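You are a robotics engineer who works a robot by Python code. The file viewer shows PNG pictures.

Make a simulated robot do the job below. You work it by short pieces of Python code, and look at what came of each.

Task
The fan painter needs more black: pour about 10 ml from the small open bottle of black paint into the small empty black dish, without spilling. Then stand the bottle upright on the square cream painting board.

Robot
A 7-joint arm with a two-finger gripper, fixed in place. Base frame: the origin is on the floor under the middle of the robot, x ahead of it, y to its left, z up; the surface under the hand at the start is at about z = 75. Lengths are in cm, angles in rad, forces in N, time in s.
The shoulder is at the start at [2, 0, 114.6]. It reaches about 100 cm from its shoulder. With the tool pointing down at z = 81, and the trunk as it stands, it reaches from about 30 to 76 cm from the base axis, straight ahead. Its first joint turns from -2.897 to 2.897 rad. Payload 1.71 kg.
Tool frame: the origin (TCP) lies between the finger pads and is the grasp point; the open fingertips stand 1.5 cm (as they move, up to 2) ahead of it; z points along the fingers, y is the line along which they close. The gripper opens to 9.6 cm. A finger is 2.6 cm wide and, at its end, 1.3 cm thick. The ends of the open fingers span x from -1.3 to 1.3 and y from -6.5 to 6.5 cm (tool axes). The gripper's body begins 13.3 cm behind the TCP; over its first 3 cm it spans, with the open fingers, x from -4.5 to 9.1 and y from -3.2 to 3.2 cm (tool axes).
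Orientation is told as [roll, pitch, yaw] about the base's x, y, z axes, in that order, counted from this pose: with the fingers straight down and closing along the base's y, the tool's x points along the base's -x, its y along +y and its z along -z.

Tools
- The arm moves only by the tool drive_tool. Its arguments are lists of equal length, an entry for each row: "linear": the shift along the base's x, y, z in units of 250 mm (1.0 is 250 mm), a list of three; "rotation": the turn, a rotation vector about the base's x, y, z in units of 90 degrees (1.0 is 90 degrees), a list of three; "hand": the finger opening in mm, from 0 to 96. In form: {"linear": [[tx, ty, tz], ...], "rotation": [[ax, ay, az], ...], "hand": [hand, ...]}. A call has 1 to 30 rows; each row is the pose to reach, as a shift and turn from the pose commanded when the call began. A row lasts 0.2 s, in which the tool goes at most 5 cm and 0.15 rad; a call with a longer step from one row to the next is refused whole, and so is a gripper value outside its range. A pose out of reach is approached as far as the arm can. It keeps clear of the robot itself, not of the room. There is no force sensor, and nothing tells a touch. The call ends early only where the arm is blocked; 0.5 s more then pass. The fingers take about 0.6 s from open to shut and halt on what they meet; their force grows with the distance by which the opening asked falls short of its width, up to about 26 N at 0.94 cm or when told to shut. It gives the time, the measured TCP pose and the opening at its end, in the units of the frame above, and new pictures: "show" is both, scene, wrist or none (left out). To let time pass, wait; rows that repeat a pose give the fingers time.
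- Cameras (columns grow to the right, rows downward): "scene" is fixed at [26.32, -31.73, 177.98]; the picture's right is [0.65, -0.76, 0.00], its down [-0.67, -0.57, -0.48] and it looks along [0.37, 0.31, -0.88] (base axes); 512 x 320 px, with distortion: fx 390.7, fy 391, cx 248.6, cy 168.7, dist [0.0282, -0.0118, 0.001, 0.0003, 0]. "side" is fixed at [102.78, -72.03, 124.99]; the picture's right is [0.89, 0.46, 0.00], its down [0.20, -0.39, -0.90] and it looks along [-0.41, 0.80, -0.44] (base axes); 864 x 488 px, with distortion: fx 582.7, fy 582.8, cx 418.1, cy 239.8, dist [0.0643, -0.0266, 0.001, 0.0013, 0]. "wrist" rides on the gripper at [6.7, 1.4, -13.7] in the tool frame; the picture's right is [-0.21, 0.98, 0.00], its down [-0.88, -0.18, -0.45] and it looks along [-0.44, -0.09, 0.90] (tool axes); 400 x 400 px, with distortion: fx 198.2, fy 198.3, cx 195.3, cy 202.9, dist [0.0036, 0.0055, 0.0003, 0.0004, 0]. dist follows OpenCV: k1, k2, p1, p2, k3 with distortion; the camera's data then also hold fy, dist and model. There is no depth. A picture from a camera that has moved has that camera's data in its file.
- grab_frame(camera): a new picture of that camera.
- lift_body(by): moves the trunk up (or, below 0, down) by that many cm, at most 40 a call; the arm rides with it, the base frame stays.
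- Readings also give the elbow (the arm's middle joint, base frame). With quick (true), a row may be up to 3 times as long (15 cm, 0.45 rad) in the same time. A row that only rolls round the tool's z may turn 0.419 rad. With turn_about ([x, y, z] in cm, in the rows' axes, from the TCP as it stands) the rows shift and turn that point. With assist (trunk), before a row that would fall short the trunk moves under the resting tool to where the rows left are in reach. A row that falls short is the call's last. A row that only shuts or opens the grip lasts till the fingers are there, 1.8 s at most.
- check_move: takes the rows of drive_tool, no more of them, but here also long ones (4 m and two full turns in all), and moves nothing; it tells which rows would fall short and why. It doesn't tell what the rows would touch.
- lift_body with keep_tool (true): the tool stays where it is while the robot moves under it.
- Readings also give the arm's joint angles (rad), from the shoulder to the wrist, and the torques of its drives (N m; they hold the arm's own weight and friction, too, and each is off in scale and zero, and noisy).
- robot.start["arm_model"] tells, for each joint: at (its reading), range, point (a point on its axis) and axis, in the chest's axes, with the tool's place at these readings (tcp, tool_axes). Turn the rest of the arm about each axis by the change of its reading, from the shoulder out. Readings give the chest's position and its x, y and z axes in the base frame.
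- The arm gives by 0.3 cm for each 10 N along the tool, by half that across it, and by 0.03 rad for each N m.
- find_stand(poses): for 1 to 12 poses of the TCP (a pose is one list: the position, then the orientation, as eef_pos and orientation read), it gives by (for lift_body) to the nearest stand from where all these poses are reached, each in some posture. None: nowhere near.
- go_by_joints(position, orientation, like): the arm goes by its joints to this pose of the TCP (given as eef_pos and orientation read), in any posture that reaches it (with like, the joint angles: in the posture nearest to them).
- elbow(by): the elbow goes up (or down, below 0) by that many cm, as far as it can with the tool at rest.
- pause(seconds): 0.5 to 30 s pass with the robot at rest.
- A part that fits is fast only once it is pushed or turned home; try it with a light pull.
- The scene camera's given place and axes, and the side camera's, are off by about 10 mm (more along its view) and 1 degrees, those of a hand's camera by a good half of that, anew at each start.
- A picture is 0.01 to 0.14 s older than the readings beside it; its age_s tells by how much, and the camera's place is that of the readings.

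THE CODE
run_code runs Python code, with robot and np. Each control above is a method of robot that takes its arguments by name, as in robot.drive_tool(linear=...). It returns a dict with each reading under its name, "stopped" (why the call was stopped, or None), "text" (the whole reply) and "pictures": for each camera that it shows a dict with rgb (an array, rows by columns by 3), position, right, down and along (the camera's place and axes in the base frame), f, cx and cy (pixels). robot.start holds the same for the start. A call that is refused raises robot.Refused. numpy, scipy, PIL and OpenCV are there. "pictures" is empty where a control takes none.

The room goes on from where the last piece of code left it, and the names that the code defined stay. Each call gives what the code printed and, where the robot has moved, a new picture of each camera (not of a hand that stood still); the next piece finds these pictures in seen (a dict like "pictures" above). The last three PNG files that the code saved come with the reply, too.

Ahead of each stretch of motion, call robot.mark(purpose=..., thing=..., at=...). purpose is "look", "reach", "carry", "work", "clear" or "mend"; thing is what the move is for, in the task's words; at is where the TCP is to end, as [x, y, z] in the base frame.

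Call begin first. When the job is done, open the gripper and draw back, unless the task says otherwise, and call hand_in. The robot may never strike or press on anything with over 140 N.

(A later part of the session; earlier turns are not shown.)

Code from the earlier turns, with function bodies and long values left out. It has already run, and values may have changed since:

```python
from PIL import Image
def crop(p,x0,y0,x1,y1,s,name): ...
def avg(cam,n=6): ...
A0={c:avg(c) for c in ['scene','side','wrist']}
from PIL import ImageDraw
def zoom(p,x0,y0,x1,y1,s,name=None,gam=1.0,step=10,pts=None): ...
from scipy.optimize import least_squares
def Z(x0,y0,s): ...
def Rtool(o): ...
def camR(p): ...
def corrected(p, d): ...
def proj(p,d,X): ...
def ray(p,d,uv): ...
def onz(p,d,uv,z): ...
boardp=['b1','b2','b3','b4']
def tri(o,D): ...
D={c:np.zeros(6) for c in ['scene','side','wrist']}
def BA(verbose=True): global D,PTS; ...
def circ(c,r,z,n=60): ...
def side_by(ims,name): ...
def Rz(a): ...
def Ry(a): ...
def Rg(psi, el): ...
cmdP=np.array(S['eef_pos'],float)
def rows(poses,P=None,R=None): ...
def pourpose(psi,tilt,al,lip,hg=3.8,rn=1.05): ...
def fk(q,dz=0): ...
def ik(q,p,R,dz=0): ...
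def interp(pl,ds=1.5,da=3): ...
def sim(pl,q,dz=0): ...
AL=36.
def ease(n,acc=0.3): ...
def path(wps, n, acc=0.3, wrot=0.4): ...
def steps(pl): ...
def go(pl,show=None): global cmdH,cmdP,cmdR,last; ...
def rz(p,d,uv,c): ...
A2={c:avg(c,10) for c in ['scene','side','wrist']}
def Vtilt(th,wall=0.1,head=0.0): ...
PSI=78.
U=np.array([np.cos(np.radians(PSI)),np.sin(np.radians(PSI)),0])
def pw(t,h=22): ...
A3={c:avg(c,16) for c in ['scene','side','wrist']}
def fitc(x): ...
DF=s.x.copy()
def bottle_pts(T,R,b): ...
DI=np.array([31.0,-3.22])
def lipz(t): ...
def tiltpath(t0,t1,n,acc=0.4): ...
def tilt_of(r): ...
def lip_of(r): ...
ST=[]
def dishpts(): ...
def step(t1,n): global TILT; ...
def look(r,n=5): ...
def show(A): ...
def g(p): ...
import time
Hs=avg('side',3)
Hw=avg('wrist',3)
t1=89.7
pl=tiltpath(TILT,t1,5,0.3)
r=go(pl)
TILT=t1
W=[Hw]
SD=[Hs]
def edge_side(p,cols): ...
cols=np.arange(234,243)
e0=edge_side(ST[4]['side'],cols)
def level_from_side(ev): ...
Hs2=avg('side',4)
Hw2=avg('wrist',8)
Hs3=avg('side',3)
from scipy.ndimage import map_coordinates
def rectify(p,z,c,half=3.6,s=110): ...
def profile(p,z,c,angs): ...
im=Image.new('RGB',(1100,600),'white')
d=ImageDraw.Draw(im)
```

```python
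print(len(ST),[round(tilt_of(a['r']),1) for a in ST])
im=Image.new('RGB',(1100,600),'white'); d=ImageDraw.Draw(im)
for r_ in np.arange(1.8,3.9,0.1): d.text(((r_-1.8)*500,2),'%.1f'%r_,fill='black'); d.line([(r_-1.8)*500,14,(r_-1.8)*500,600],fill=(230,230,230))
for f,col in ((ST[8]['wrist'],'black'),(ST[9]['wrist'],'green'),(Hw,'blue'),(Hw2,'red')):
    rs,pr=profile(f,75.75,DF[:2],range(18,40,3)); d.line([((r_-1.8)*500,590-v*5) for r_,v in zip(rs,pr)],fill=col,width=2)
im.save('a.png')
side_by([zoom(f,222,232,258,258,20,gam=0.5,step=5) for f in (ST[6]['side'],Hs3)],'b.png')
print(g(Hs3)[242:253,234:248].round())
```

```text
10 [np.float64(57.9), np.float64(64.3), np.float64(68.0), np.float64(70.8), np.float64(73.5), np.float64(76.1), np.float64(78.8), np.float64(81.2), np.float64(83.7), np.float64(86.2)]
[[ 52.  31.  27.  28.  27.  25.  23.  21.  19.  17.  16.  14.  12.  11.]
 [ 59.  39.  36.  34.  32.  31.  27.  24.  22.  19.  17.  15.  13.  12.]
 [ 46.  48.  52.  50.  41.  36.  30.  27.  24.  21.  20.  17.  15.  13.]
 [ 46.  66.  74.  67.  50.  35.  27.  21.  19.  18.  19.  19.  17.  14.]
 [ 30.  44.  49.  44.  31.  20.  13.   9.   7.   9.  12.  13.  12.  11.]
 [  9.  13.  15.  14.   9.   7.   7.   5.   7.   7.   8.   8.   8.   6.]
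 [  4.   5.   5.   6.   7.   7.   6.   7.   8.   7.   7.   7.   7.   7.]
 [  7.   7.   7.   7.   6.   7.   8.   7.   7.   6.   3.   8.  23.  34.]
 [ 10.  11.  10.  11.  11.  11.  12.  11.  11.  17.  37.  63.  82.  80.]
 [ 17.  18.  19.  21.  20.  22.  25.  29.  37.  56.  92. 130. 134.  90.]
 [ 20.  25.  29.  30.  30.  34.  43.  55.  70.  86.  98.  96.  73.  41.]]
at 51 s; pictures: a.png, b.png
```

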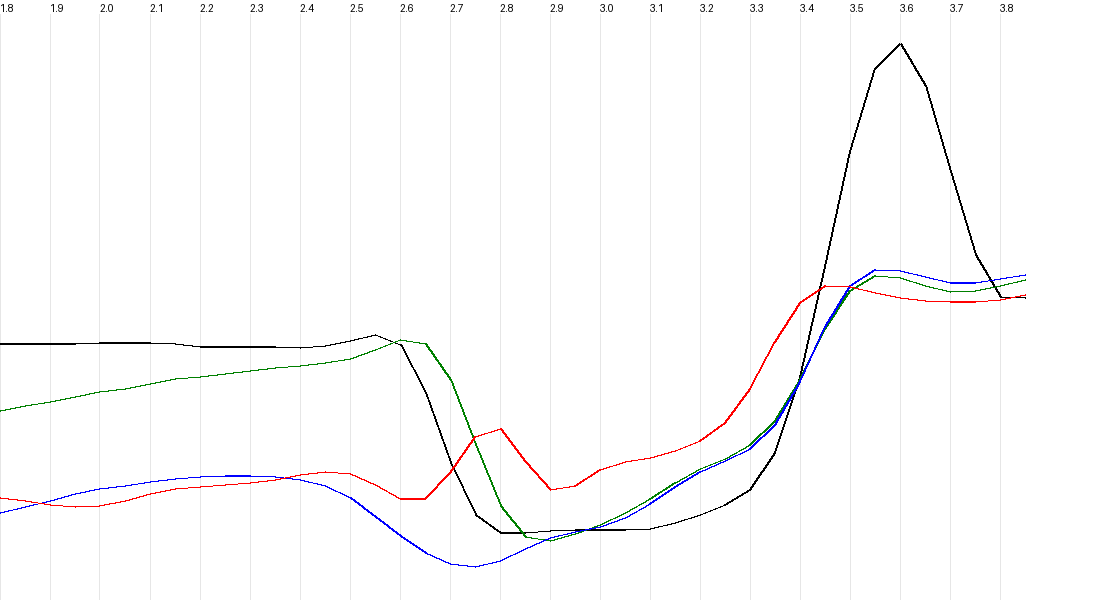

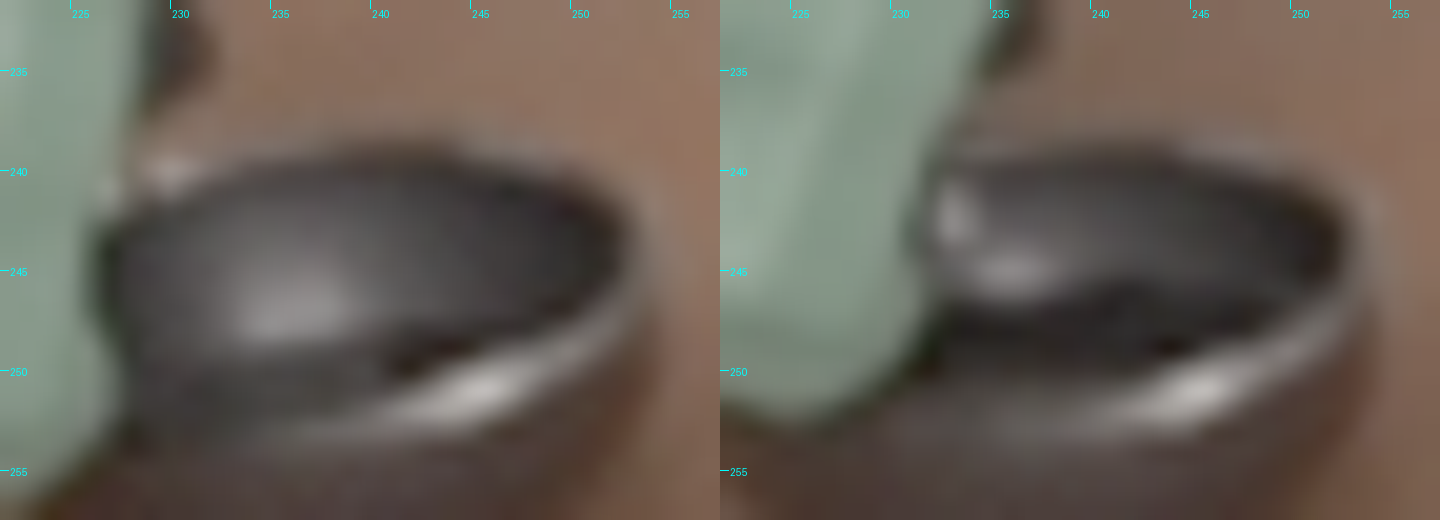

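```python
robot.mark(purpose='work',thing='pour black paint into the small black dish',at=[float(v) for v in cmdP])
r=robot.pause(seconds=2.0); print(r['time'],tilt_of(r))
F=[robot.grab_frame(camera='side')['pictures']['side'] for _ in range(3)]
Hw3=avg('wrist',4)
for f in F: ev=edge_side(f,cols); print(level_from_side(ev).round(2),level_from_side(ev).mean())
side_by([zoom(f,222,228,258,258,14,gam=0.5,step=5) for f in F],'a.png')
side_by([rectify(f,75.75,DF[:2],3.6,90) for f in (Hw2,Hw3)],'b.png')
```

```text
52.6 89.69528431217145
wrist 1.237513146418139
[0.48 0.46 0.44 0.4  0.4  0.42 0.46 0.47 0.46] 0.442117809073058
[0.47 0.46 0.45 0.4  0.43 0.42 0.45 0.45 0.46] 0.44460539777560804
[0.48 0.47 0.43 0.4  0.4  0.41 0.43 0.47 0.44] 0.4381978650597898
at 53 s; pictures: scene, wrist, side, a.png, b.png
```

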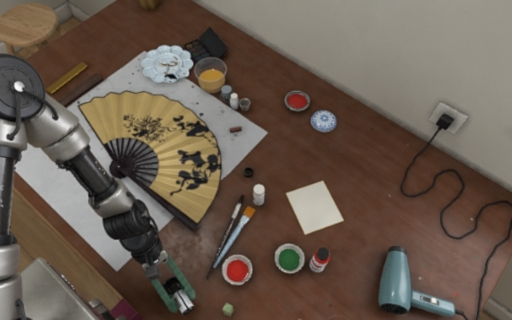

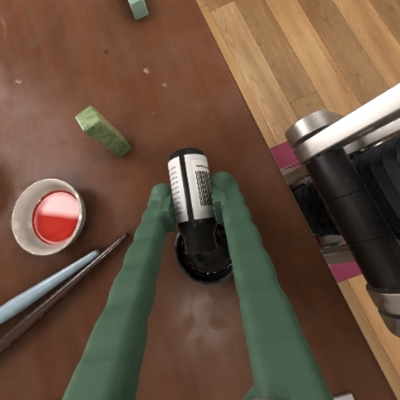

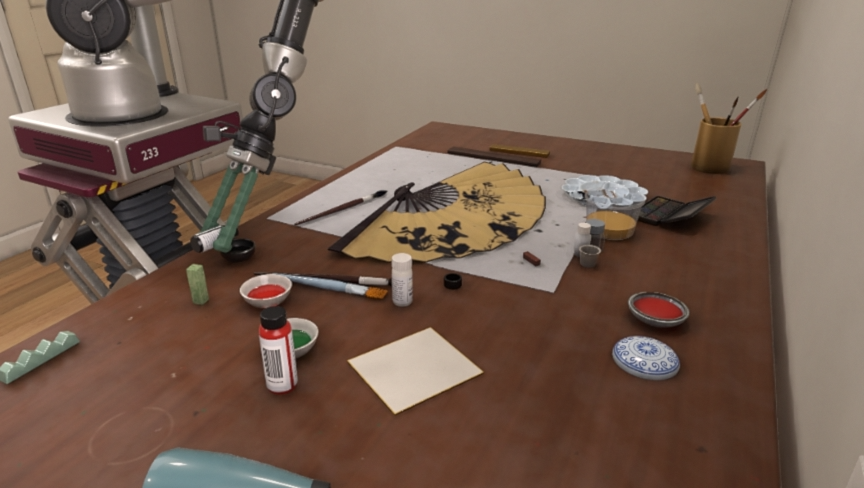

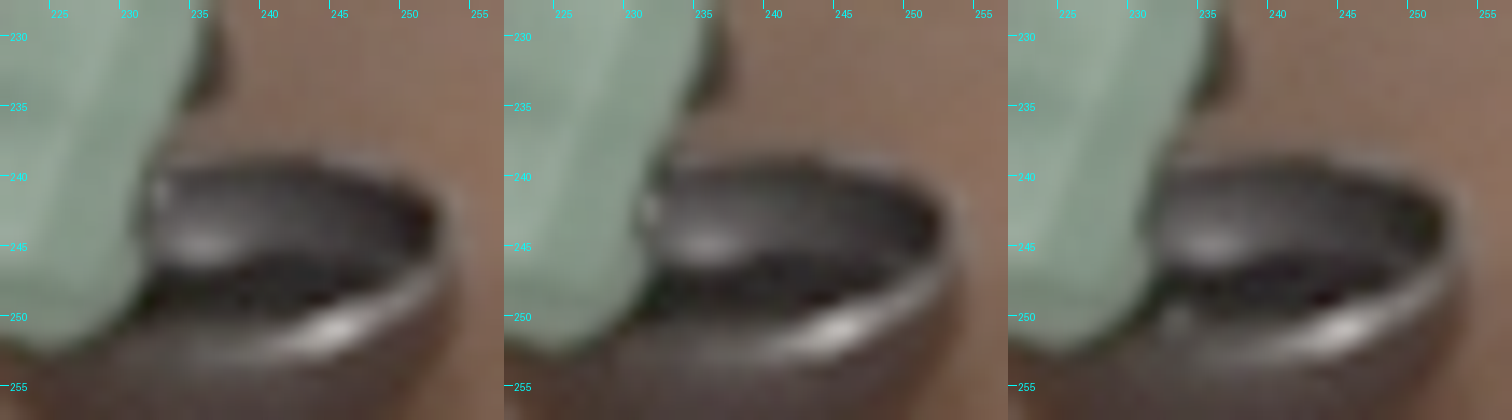

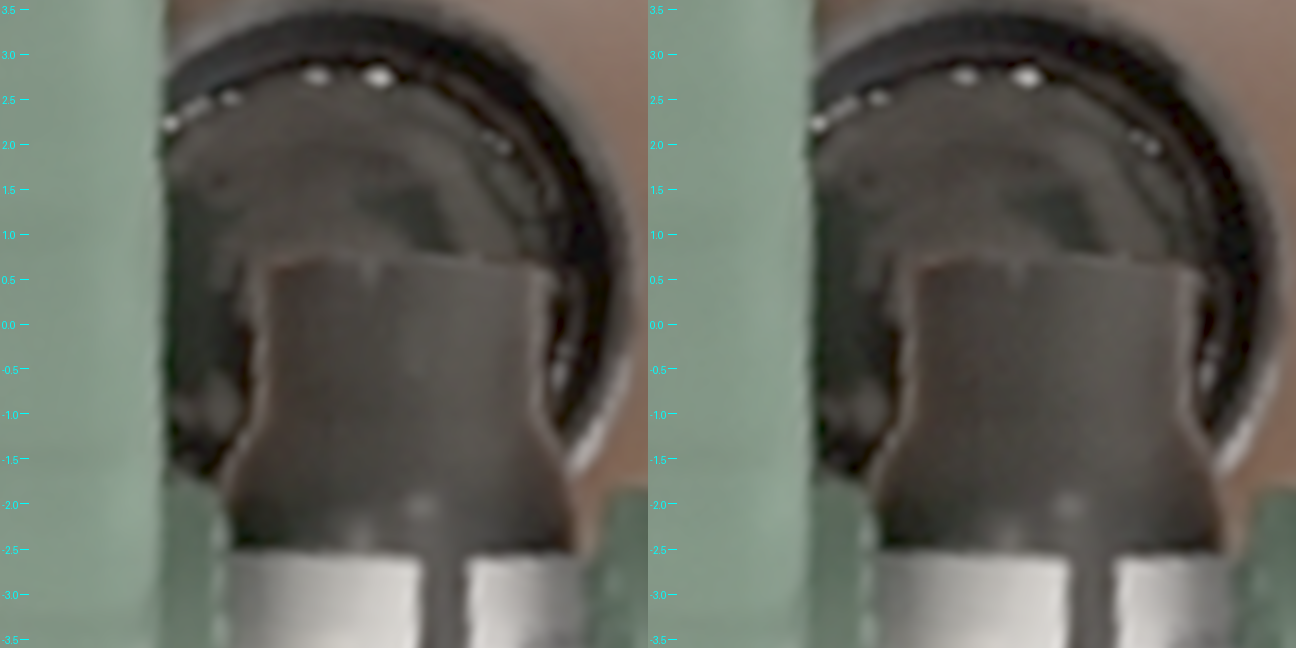

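```python
t1=90.4
pl=tiltpath(TILT,t1,2,0.4)
robot.mark(purpose='work',thing='pour black paint into the small black dish',at=[float(v) for v in pl[-1][0]])
r=go(pl); TILT=t1; print('tilt',tilt_of(r),lip_of(r))
r=robot.pause(seconds=2.0); print(r['time'],tilt_of(r))
F=[robot.grab_frame(camera='side')['pictures']['side'] for _ in range(3)]
Hw4=avg('wrist',3)
for f in F: ev=edge_side(f,cols); print(level_from_side(ev).round(2),level_from_side(ev).mean())
side_by([zoom(f,222,228,258,258,14,gam=0.5,step=5) for f in F],'a.png')
side_by([rectify(f,75.75,DF[:2],3.6,90) for f in (Hw3,Hw4)],'b.png')
```

```text
t 53.8 stopped None pos [30.26, -6.68, 80.63] err [-0.143  0.104 -0.216] roterr [-0.002 -0.    -0.003] w 2.82 q [-0.782, 1.052, -0.559, 2.435, -0.367, 0.112, -0.593]
tilt 90.49742508678554 [31.049 -3.024 79.497]
55.9 90.32553777794065
wrist 5.135666782485584
[0.48 0.48 0.45 0.42 0.41 0.42 0.47 0.49 0.47] 0.4531604724563296
[0.48 0.48 0.44 0.41 0.43 0.43 0.45 0.48 0.46] 0.4503397297104034
[0.49 0.46 0.45 0.41 0.41 0.43 0.44 0.49 0.44] 0.4452031816264024
at 56 s; pictures: scene, wrist, side, a.png, b.png
```

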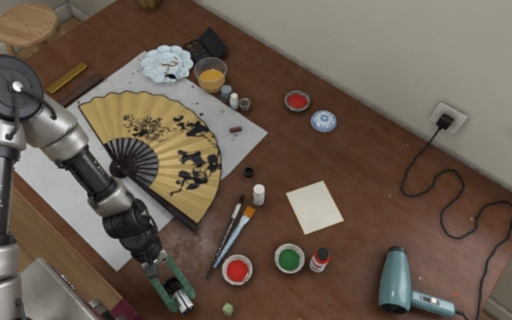

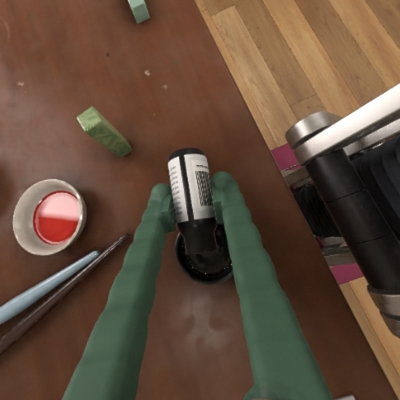

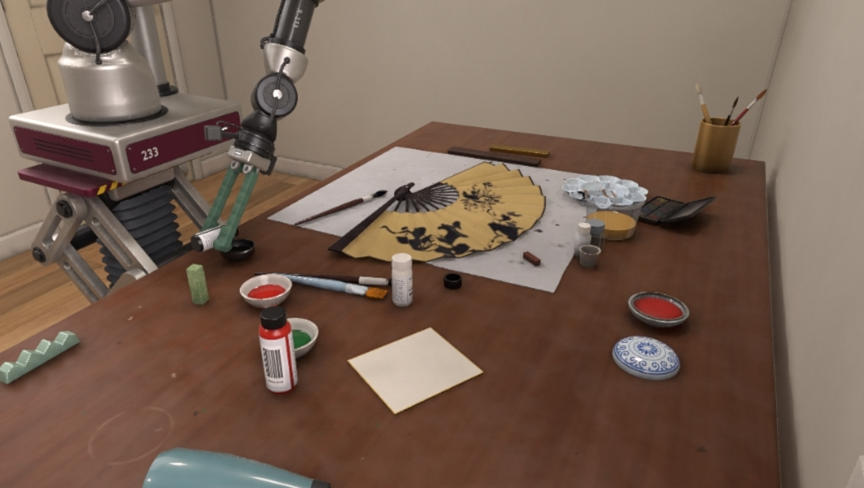

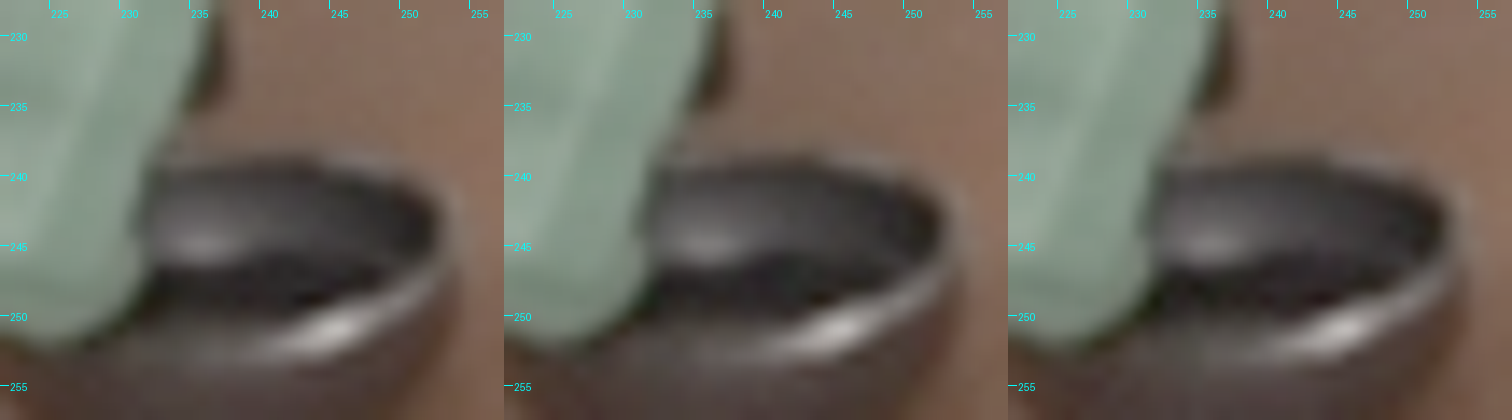

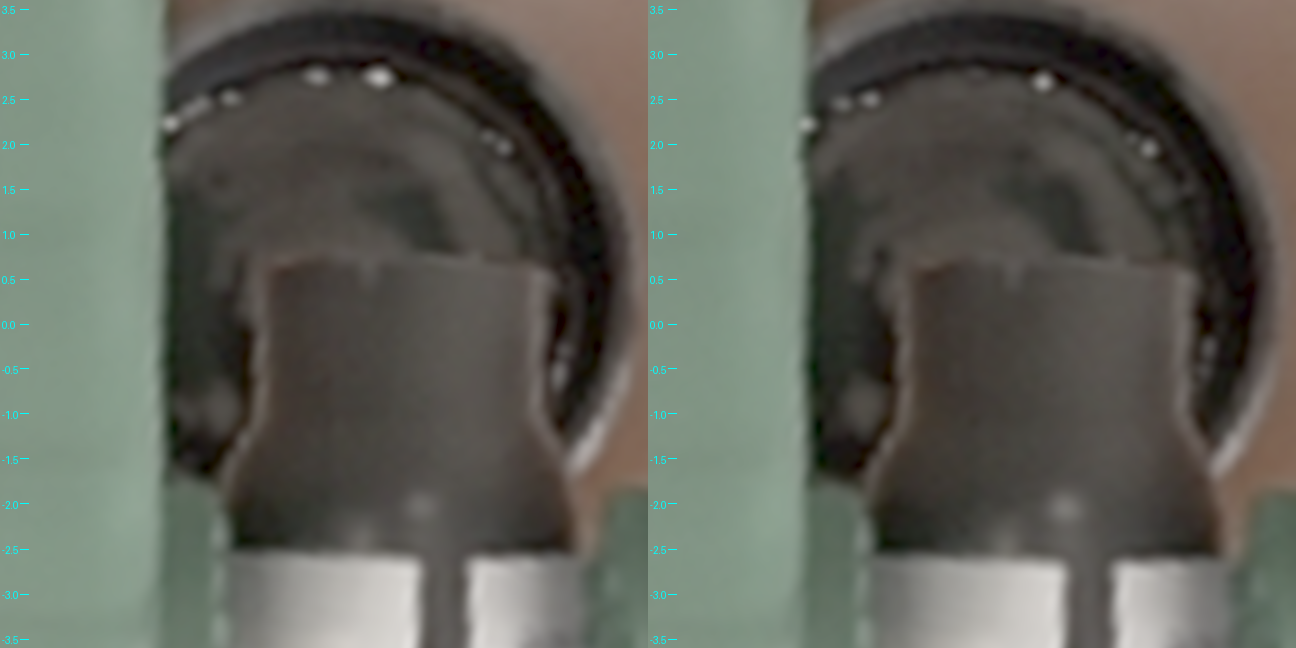

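```python
t1=91.4
pl=tiltpath(TILT,t1,2,0.4); pl+=[pl[-1]]*8
wps=[pw(t1),pw(78),pw(65),pw(52),pw(40),pw(25),[30.9,-5.9,87.6,PSI,AL+8,22]]
back=path(wps,19,acc=0.3)
allp=pl+back
print(len(allp),steps(allp),robot.check_move(**rows(allp))['text'])
# rest of the job, as a check only
BC=np.mean([PTS[n] for n in boardp],0); print(BC)
rest=[(np.array([45,-8,91.]),Rg(62,AL),22),(np.array([62,-14,91.]),Rg(25,AL),22),(np.r_[BC[:2],86],Rg(0,AL),22),(np.r_[BC[:2],79],Rg(0,AL),22)]
print(robot.check_move(**rows(back+rest))['text'])
for p,r_,h in back: print(p.round(1),end=' ')
```

```text
29 (np.float64(1.1624796772181307), 0.11471377242905983) every row is in reach
[ 73.24  -16.65   75.342]
every row is in reach
[30.4 -6.8 80.9] [30.4 -6.8 80.8] [30.4 -6.8 80.6] [30.4 -6.9 80.4] [30.4 -6.9 80.2] [30.4 -6.9 80.1] [30.4 -6.9 80. ] [30.4 -6.8 80.3] [30.4 -6.6 80.8] [30.5 -6.5 81.3] [30.5 -6.2 81.9] [30.6 -5.9 82.6] [30.6 -5.6 83.4] [30.7 -5.6 84.5] [30.8 -5.7 85.7] [30.8 -5.8 86.6] [30.9 -5.9 87.3] [30.9 -5.9 87.6] [30.9 -5.9 87.6]
at 56 s; pictures: scene, wrist, side
```

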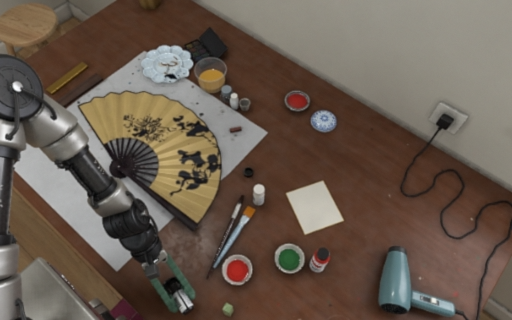

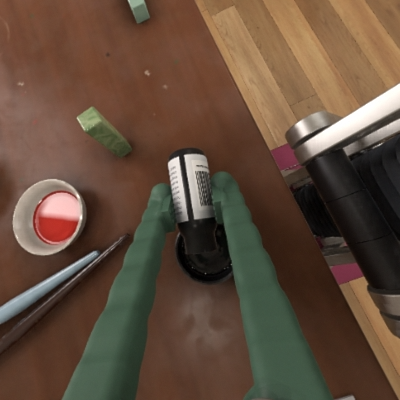

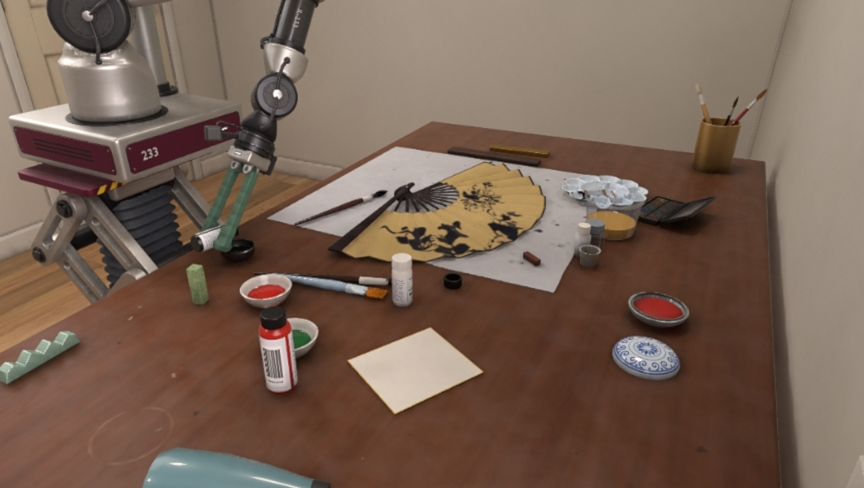

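```python
def up(w,dz,du=0): w=list(w); w[2]+=dz; w[0]+=du*U[0]; w[1]+=du*U[1]; return w
wps=[pw(t1),up(pw(78),0.4),up(pw(65),0.6,-0.2),up(pw(52),0.5,-0.2),up(pw(40),0.4,-0.2),up(pw(25),0.2,-0.1),[30.9,-5.9,87.6,PSI,AL+8,22]]
back=path(wps,19,acc=0.3); allp=pl+back
c=robot.check_move(**rows(allp))['text']; print(steps(allp),c)
assert c.startswith('every row')
robot.mark(purpose='work',thing='pour black paint into the small black dish',at=[30.9,-5.9,87.6])
r=go(allp); r5=r
A5={'wrist':avg('wrist',20),'side':avg('side',8)}
ev=edge_side(A5['side'],cols); print(level_from_side(ev).round(2),level_from_side(ev).mean())
side_by([zoom(f,152,75,224,143,10,gam=0.55,step=5) for f in (A3['wrist'],A5['wrist'])],'a.png')
side_by([zoom(f,205,228,265,275,12,gam=0.55,step=5) for f in (A3['side'],A5['side'])],'b.png')
side_by([zoom(f,110,20,270,270,4,gam=0.7,step=20) for f in (A3['wrist'],A5['wrist'])],'c.png')
```

```text
(np.float64(1.1084908148074175), 0.11397052854205073) every row is in reach
t 61.9 stopped None pos [30.64, -5.88, 87.44] err [-0.26  0.02 -0.16] roterr [-0.004  0.003 -0.   ] w 2.77 q [0.897, 0.808, 0.11, 2.403, -2.154, -0.7, -0.037]
wrist 5.3090117497535125
side 0.6972625649522064
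[0.51 0.49 0.46 0.42 0.43 0.46 0.47 0.5  0.48] 0.4700321732273729
at 64 s; pictures: scene, wrist, side, a.png, b.png, c.png
```

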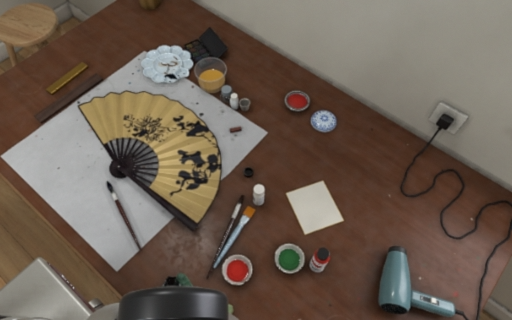

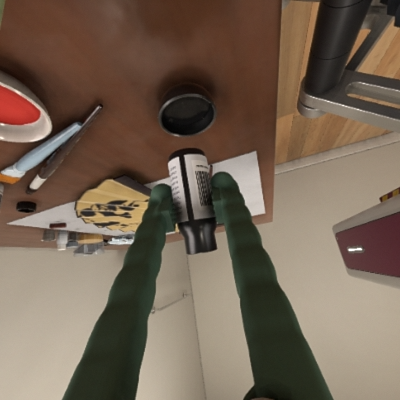

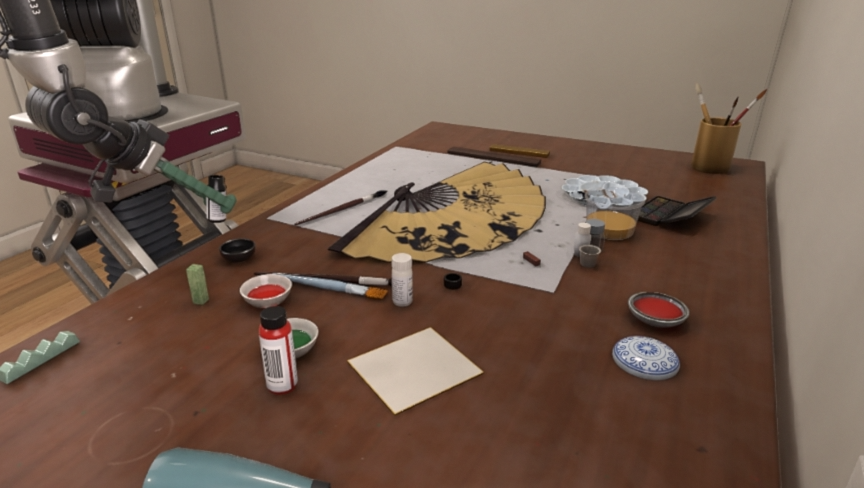

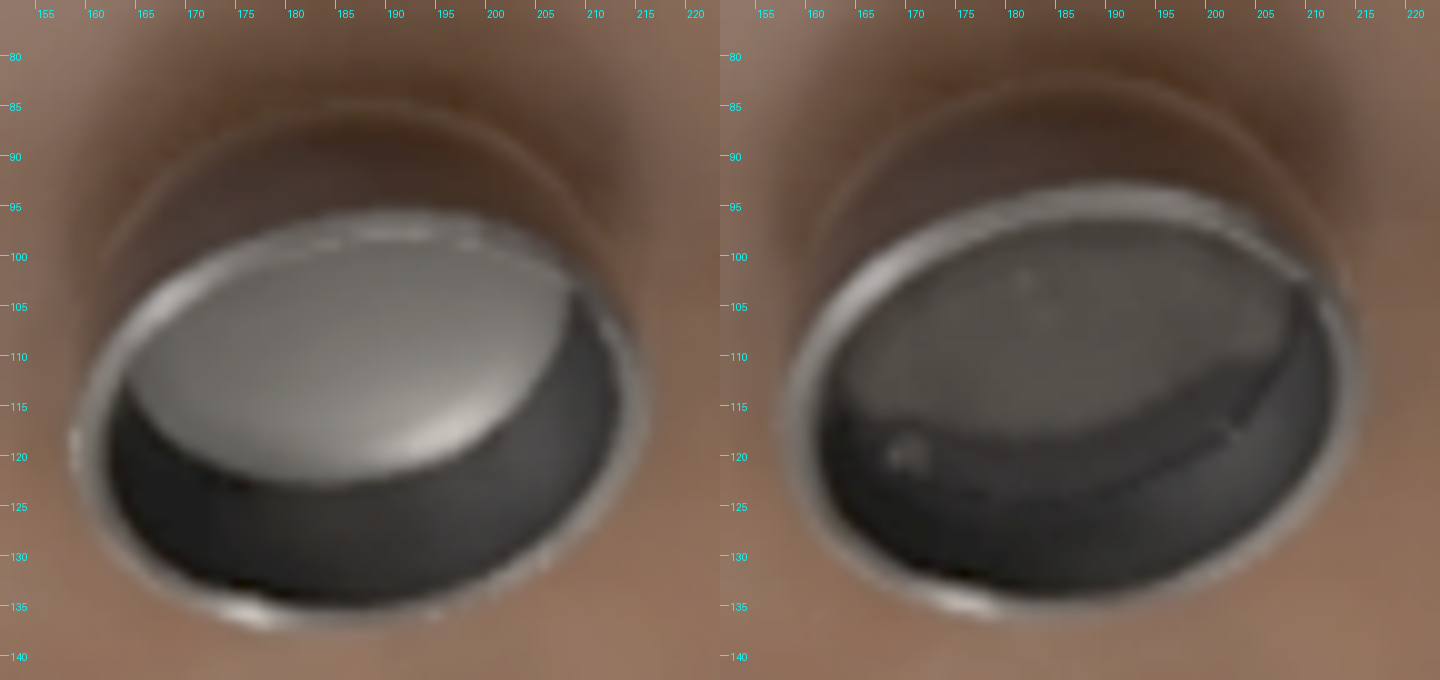

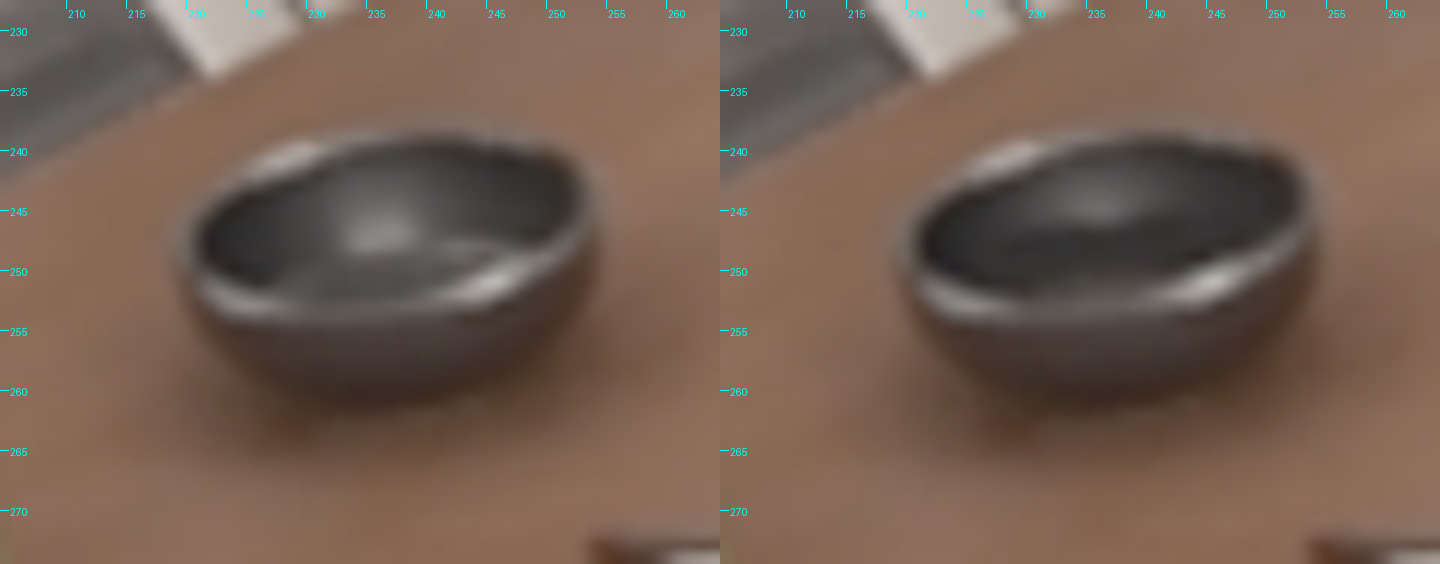

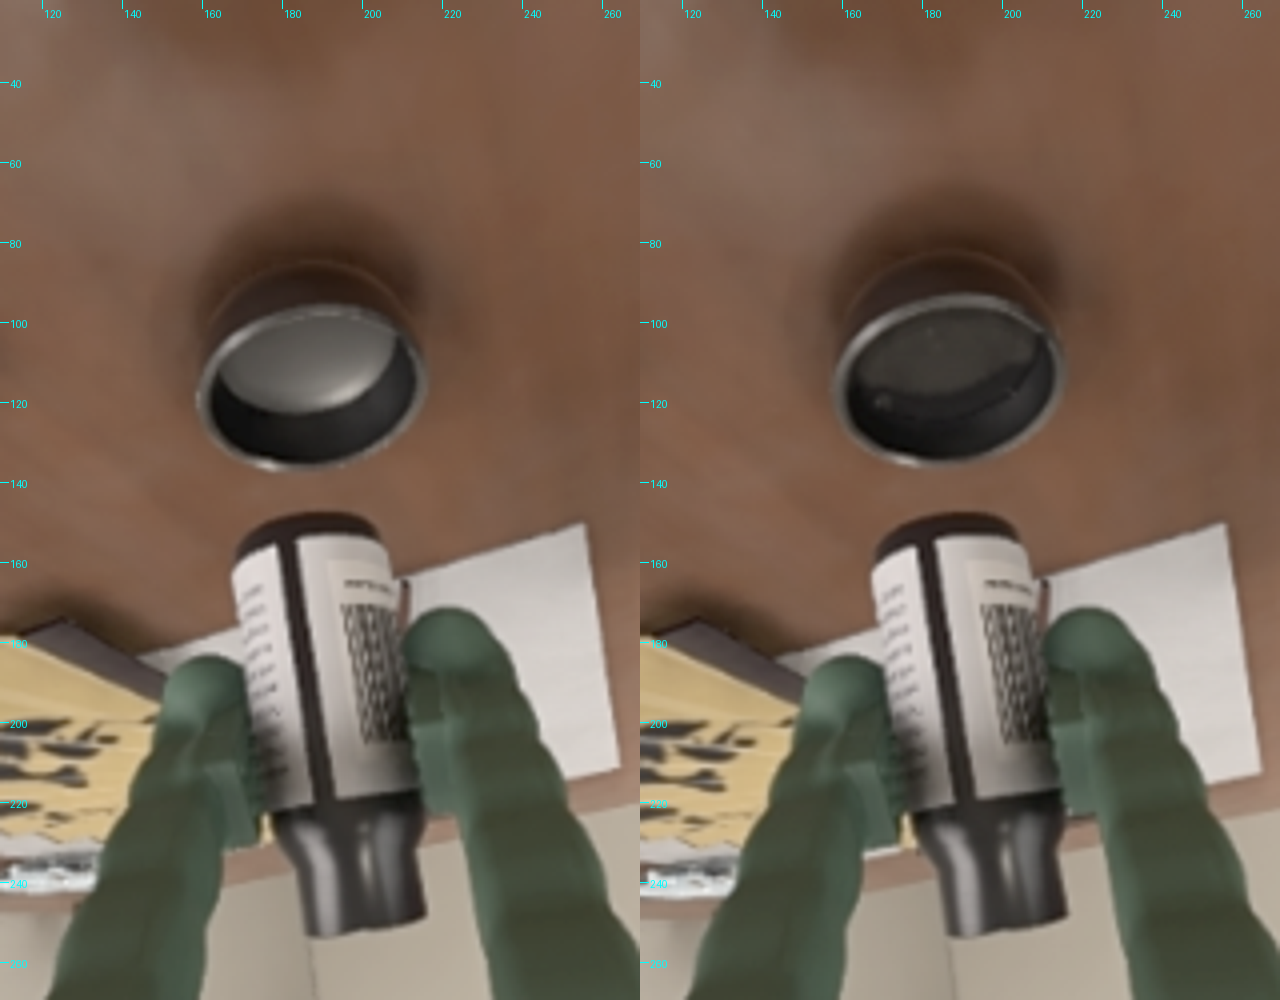

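```python
zz=lambda X,Y:Z(152,75,10)(X-720,Y)
rim5=[(778,430),(800,345),(850,272),(950,212),(1060,184),(1150,180),(1240,205),(1320,262),(1365,370),(1340,470),(1270,545),(1170,600),(1050,622),(950,617),(860,580),(800,510)]
p5=A5['wrist']
s=least_squares(lambda x:[np.linalg.norm(onz(p5,D['wrist'],zz(*p),77.339)[:2]-x[:2])-x[2] for p in rim5],[*DI,3.1]); c5=s.x[:2]; print(s.x,np.abs(s.fun).max())
shore=[(935,482),(1000,503),(1060,503),(1120,488),(1180,462),(1235,425),(1272,375),(1293,320)]
refl=[(940,425),(1000,437),(1060,436),(1120,415),(1170,388),(1215,365)]
for z in (76.1,76.2,76.3,76.4): print('shore r at z',z,np.round([np.linalg.norm(onz(p5,D['wrist'],zz(*p),z)[:2]-c5) for p in shore],2))
for H in (76.1,76.2,76.3,76.4,76.5): print('mirror rim r for level',H,np.round([np.linalg.norm(onz(p5,D['wrist'],zz(*p),2*H-77.339)[:2]-c5) for p in refl],2))
print('direct inner rim r',np.round([np.linalg.norm(onz(p5,D['wrist'],zz(*p),77.339)[:2]-c5) for p in [(960,582),(1050,600),(1150,585),(1240,535)]],2))
zoom(p5,152,85,224,143,18,'a.png',gam=0.45,step=5)
```

```text
[31.051 -3.227  3.108] 0.06047826592426553
shore r at z 76.1 [2.47 2.55 2.55 2.49 2.49 2.54 2.52 2.54]
shore r at z 76.2 [2.37 2.44 2.43 2.37 2.38 2.45 2.46 2.51]
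shore r at z 76.3 [2.28 2.32 2.31 2.25 2.27 2.36 2.4  2.49]
shore r at z 76.4 [2.2  2.21 2.18 2.13 2.16 2.28 2.35 2.47]
mirror rim r for level 76.1 [2.81 2.85 2.87 2.76 2.69 2.8 ]
mirror rim r for level 76.2 [2.61 2.63 2.64 2.53 2.49 2.62]
mirror rim r for level 76.3 [2.42 2.41 2.41 2.31 2.28 2.44]
mirror rim r for level 76.4 [2.24 2.19 2.18 2.09 2.09 2.27]
mirror rim r for level 76.5 [2.07 1.98 1.95 1.86 1.89 2.12]
direct inner rim r [2.56 2.69 2.74 2.67]
at 64 s; pictures: a.png
```

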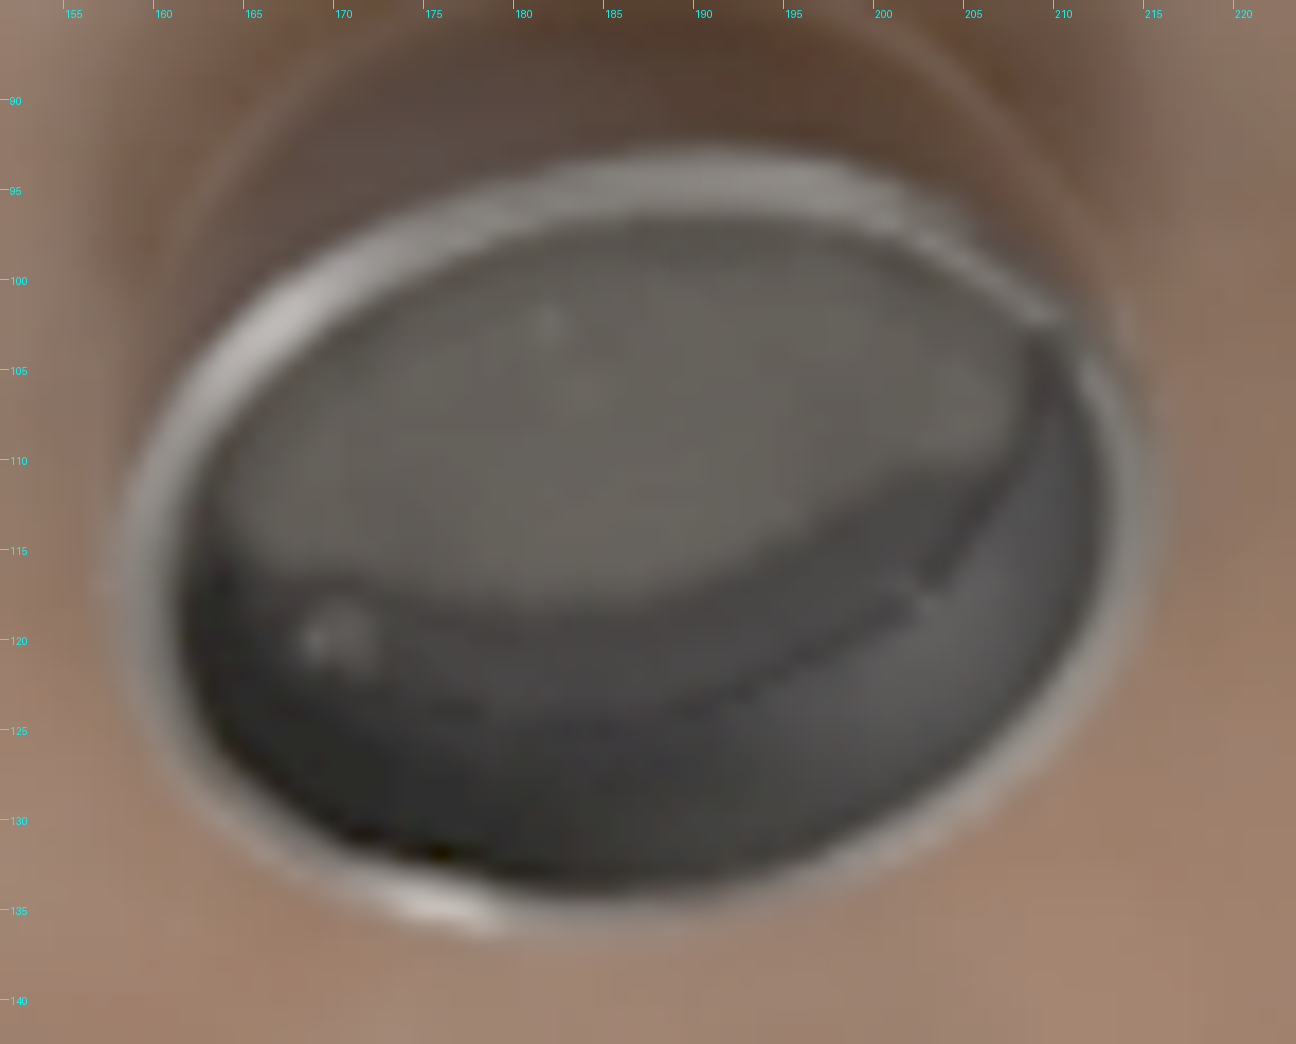

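```python
PSB=-10.
PL=np.array([BC[0],BC[1],79.2])
wps=[[*cmdP,PSI,AL+8,22],[36,-6.3,89.8,73,AL+2,22],[48,-9,91,50,AL,22],[62,-13.3,90.5,16,AL,22],[71,-16,87.5,-7,AL,22],[PL[0],PL[1],83,PSB,AL,22],[PL[0],PL[1],80.3,PSB,AL,22]]
pl=path(wps,26,acc=0.28)[:-1]
pl+=[(PL+[0,0,dz],Rg(PSB,AL),22) for dz in (0.8,0.5,0.25,0.08,0)]
c=robot.check_move(**rows(pl))['text']; print(len(pl),steps(pl),c)
# clearance of the camera block and gripper body from the taller things
box=np.array([[x,y,z] for x in np.linspace(-4.5,9.1,8) for y in (-3.2,0,3.2) for z in (-13.3,-16.3)])
obst={'red bottle':(PTS['redcap'],2.1),'white':(PTS['white'],1.7),'green dish':(PTS['greendish'],4.1),'seal':(np.array([35.6,-17.4,81.3]),2)}
for n,(o,rad) in obst.items():
    print(n,round(min(np.hypot(np.clip(np.linalg.norm((p+box@R.T-o)[:,:2],axis=1)-rad,0,None),np.clip((p+box@R.T)[:,2]-o[2],0,None)).min() for p,R,h in pl),1))
print([round(p[2],2) for p,R,h in pl])
assert c.startswith('every row')
robot.mark(purpose='carry',thing='small open bottle of black paint to the square cream painting board',at=[float(v) for v in PL])
r=go(pl); r6=r; print(r['text'])
A6={'wrist':avg('wrist',8),'side':avg('side',3)}
side_by([zoom(f,140,110,250,270,6,gam=0.8,step=10) for f in (A2['wrist'],A6['wrist'])],'a.png')
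zoom(A6['side'],330,270,500,425,7,'b.png')
```

```text
30 (np.float64(2.7462963963701243), 0.11715343452859044) every row is in reach
red bottle 7.3
white 7.0
green dish 2.3
seal 10.0
[np.float64(87.62), np.float64(87.77), np.float64(88.16), np.float64(88.81), np.float64(89.57), np.float64(90.03), np.float64(90.41), np.float64(90.72), np.float64(90.92), np.float64(91.0), np.float64(90.99), np.float64(90.94), np.float64(90.87), np.float64(90.77), np.float64(90.65), np.float64(90.5), np.float64(90.19), np.float64(89.58), np.float64(88.69), np.float64(87.56), np.float64(85.47), np.float64(83.17), np.float64(81.63), np.float64(80.72), np.float64(80.35), np.float64(80.0), np.float64(79.7), np.float64(79.45), np.float64(79.28), np.float64(79.2)]
t 72.4 stopped None pos [73.07, -16.53, 79.23] err [-0.17  0.12  0.03] roterr [ 0.    -0.008  0.001] w 2.77 q [0.332, 1.173, 0.096, 1.723, -0.075, -0.71, -0.08]
time: 72.4
eef_pos: [73.07, -16.53, 79.23]
orientation: [0.003, -0.95, -0.176]
width: 2.77
joint angles: [0.332, 1.173, 0.096, 1.723, -0.075, -0.71, -0.08]
joint torques: [1.23, -24.81, -1.85, -3.69, 0.23, -0.23, 0.32]
elbow: [38.61, -12.37, 126.71]
joints allow a turn about the tool's z of: [5.061, -4.887]
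trunk travel left (down, up): [-22.5, 16.1]
chest position: [1.92, -0.07, 114.63]
chest axes: [[0.9999, 0.0, -0.0165], [0.0, 1.0, -0.0001], [0.0165, 0.0001, 0.9999]]
wrist 4.541657517433823
side 0.5415499345215368
at 74 s; pictures: scene, wrist, side, a.png, b.png
```

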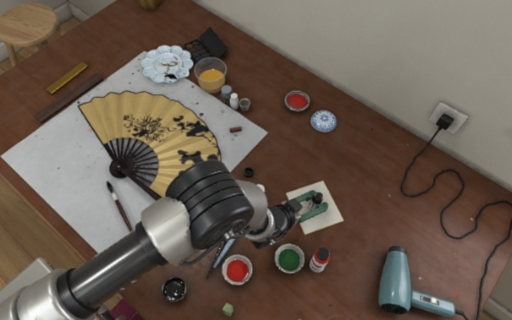

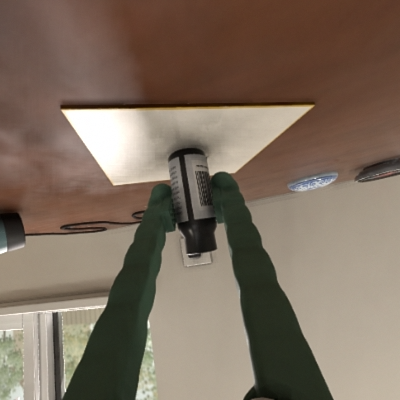

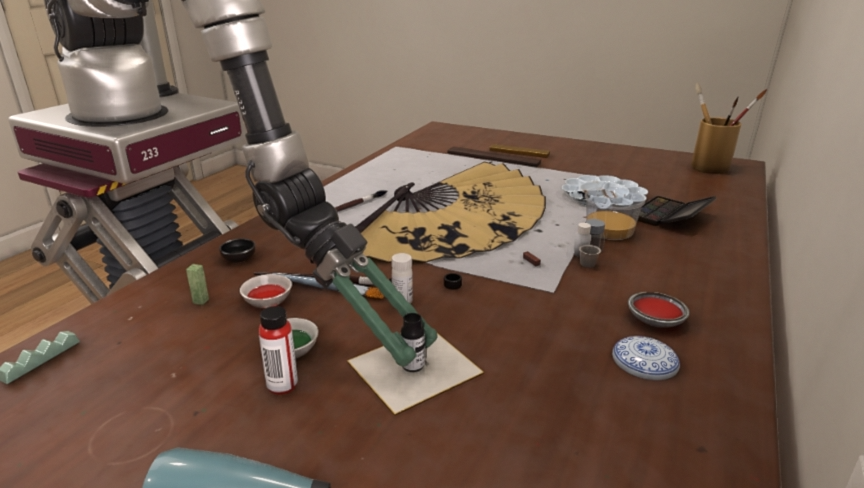

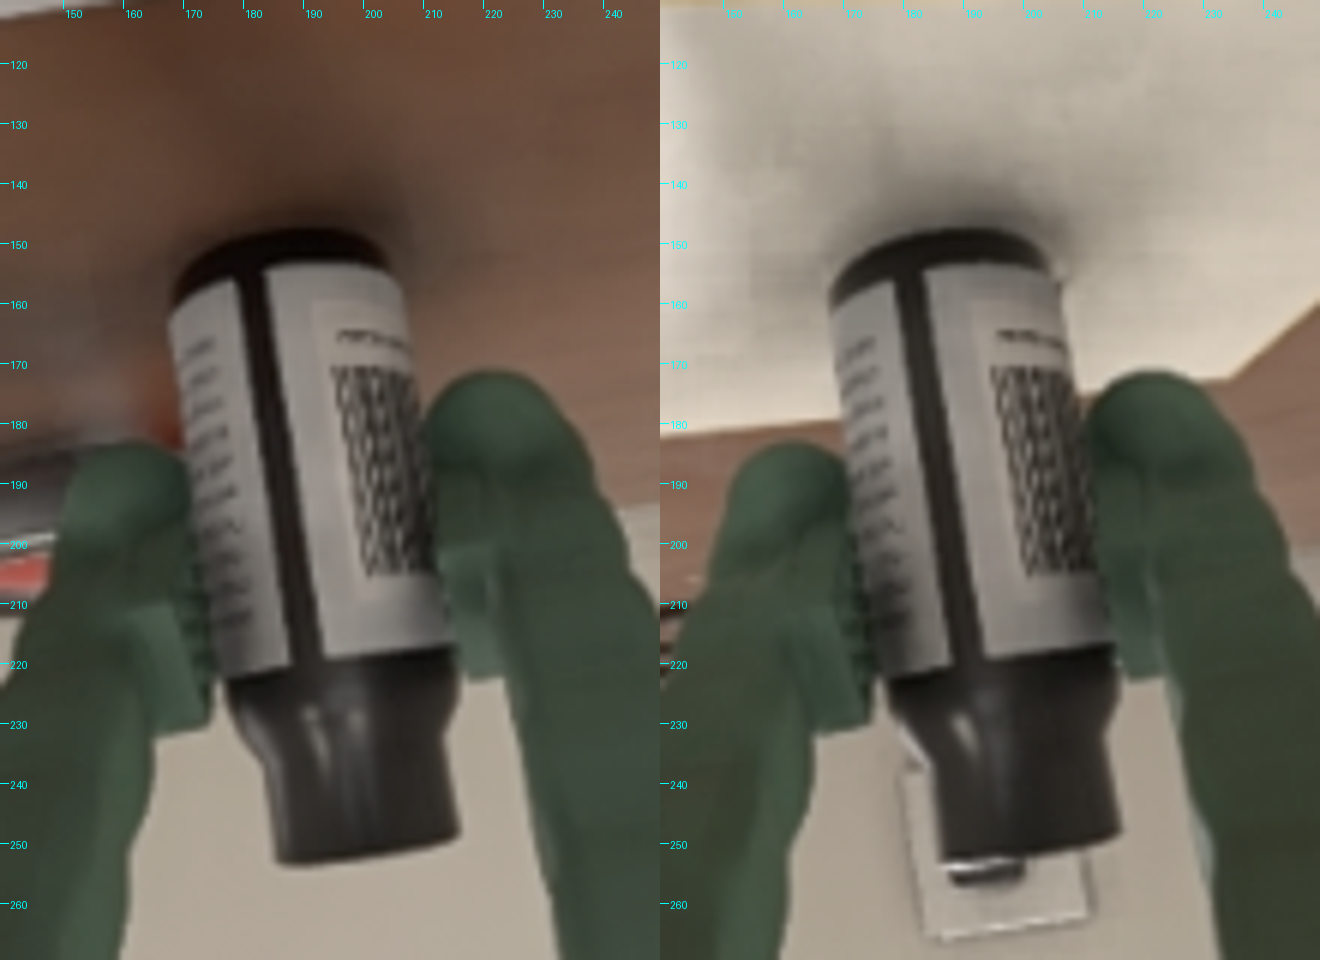

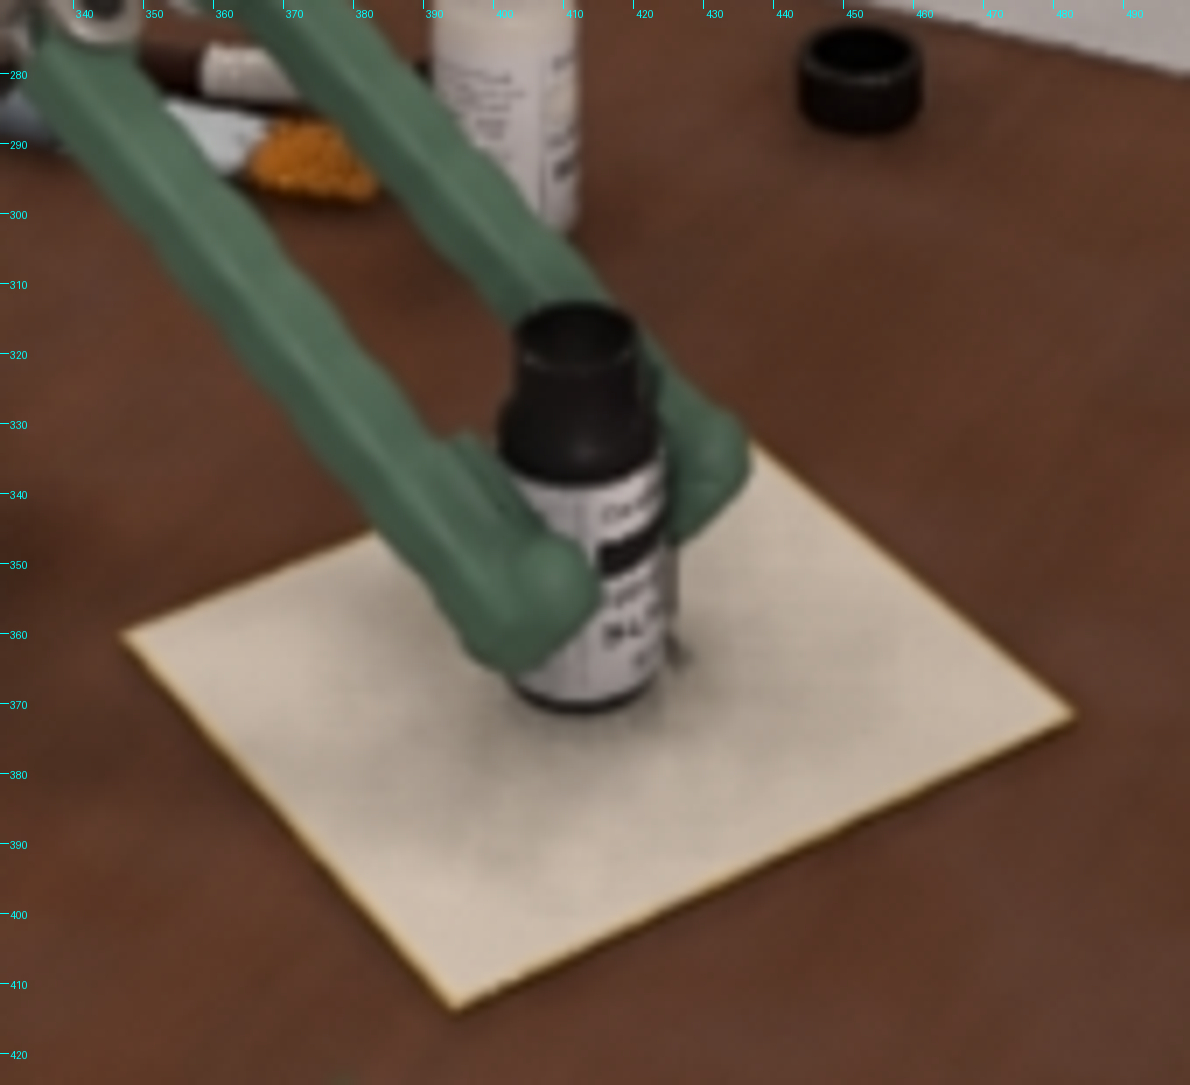

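```python
Rr=Rg(PSB,AL); P=cmdP.copy()
b1=P-6*Rr[:,2]; end=P-11*Rr[:,2]+[0,0,7]
pl=[(P,Rr,32),(P,Rr,46),(P,Rr,60)]
pl+=path([[*P,PSB,AL,60],[*b1,PSB,AL,66],[*end,PSB,AL,70]],9,acc=0.4)
c=robot.check_move(**rows(pl))['text']; print(steps(pl),c); assert c.startswith('every row')
robot.mark(purpose='clear',thing='small open bottle of black paint',at=[float(v) for v in end])
r=go(pl)
A7={c:avg(c,6) for c in ['scene','side','wrist']}
zoom(A7['side'],340,290,490,420,8,'a.png')
side_by([zoom(f,150,262,205,320,12,gam=0.6) for f in (A0['scene'],A7['scene'])],'b.png')
k=np.median(A7['side']['rgb'][400:480,400:760].reshape(-1,3),0)/np.median(A0['side']['rgb'][400:480,400:760].reshape(-1,3),0)
df=np.abs(A7['side']['rgb'].astype(float)-A0['side']['rgb']*k).mean(2)
Image.fromarray(np.clip(df*6,0,255).astype(np.uint8)).resize((1728,976)).save('c.png')
```

```text
(np.float64(3.0976376827302627), 0.0) every row is in reach
t 79.0 stopped None pos [64.23, -14.96, 92.49] err [-0.246  0.145 -0.176] roterr [-0.004  0.001  0.001] w 6.94 q [0.356, 0.782, 0.098, 2.159, -0.075, -0.75, -0.068]
scene 0.7026876504581063
side 0.6730532923455324
wrist 4.508919435777115
at 81 s; pictures: scene, wrist, side, a.png, b.png, c.png
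```

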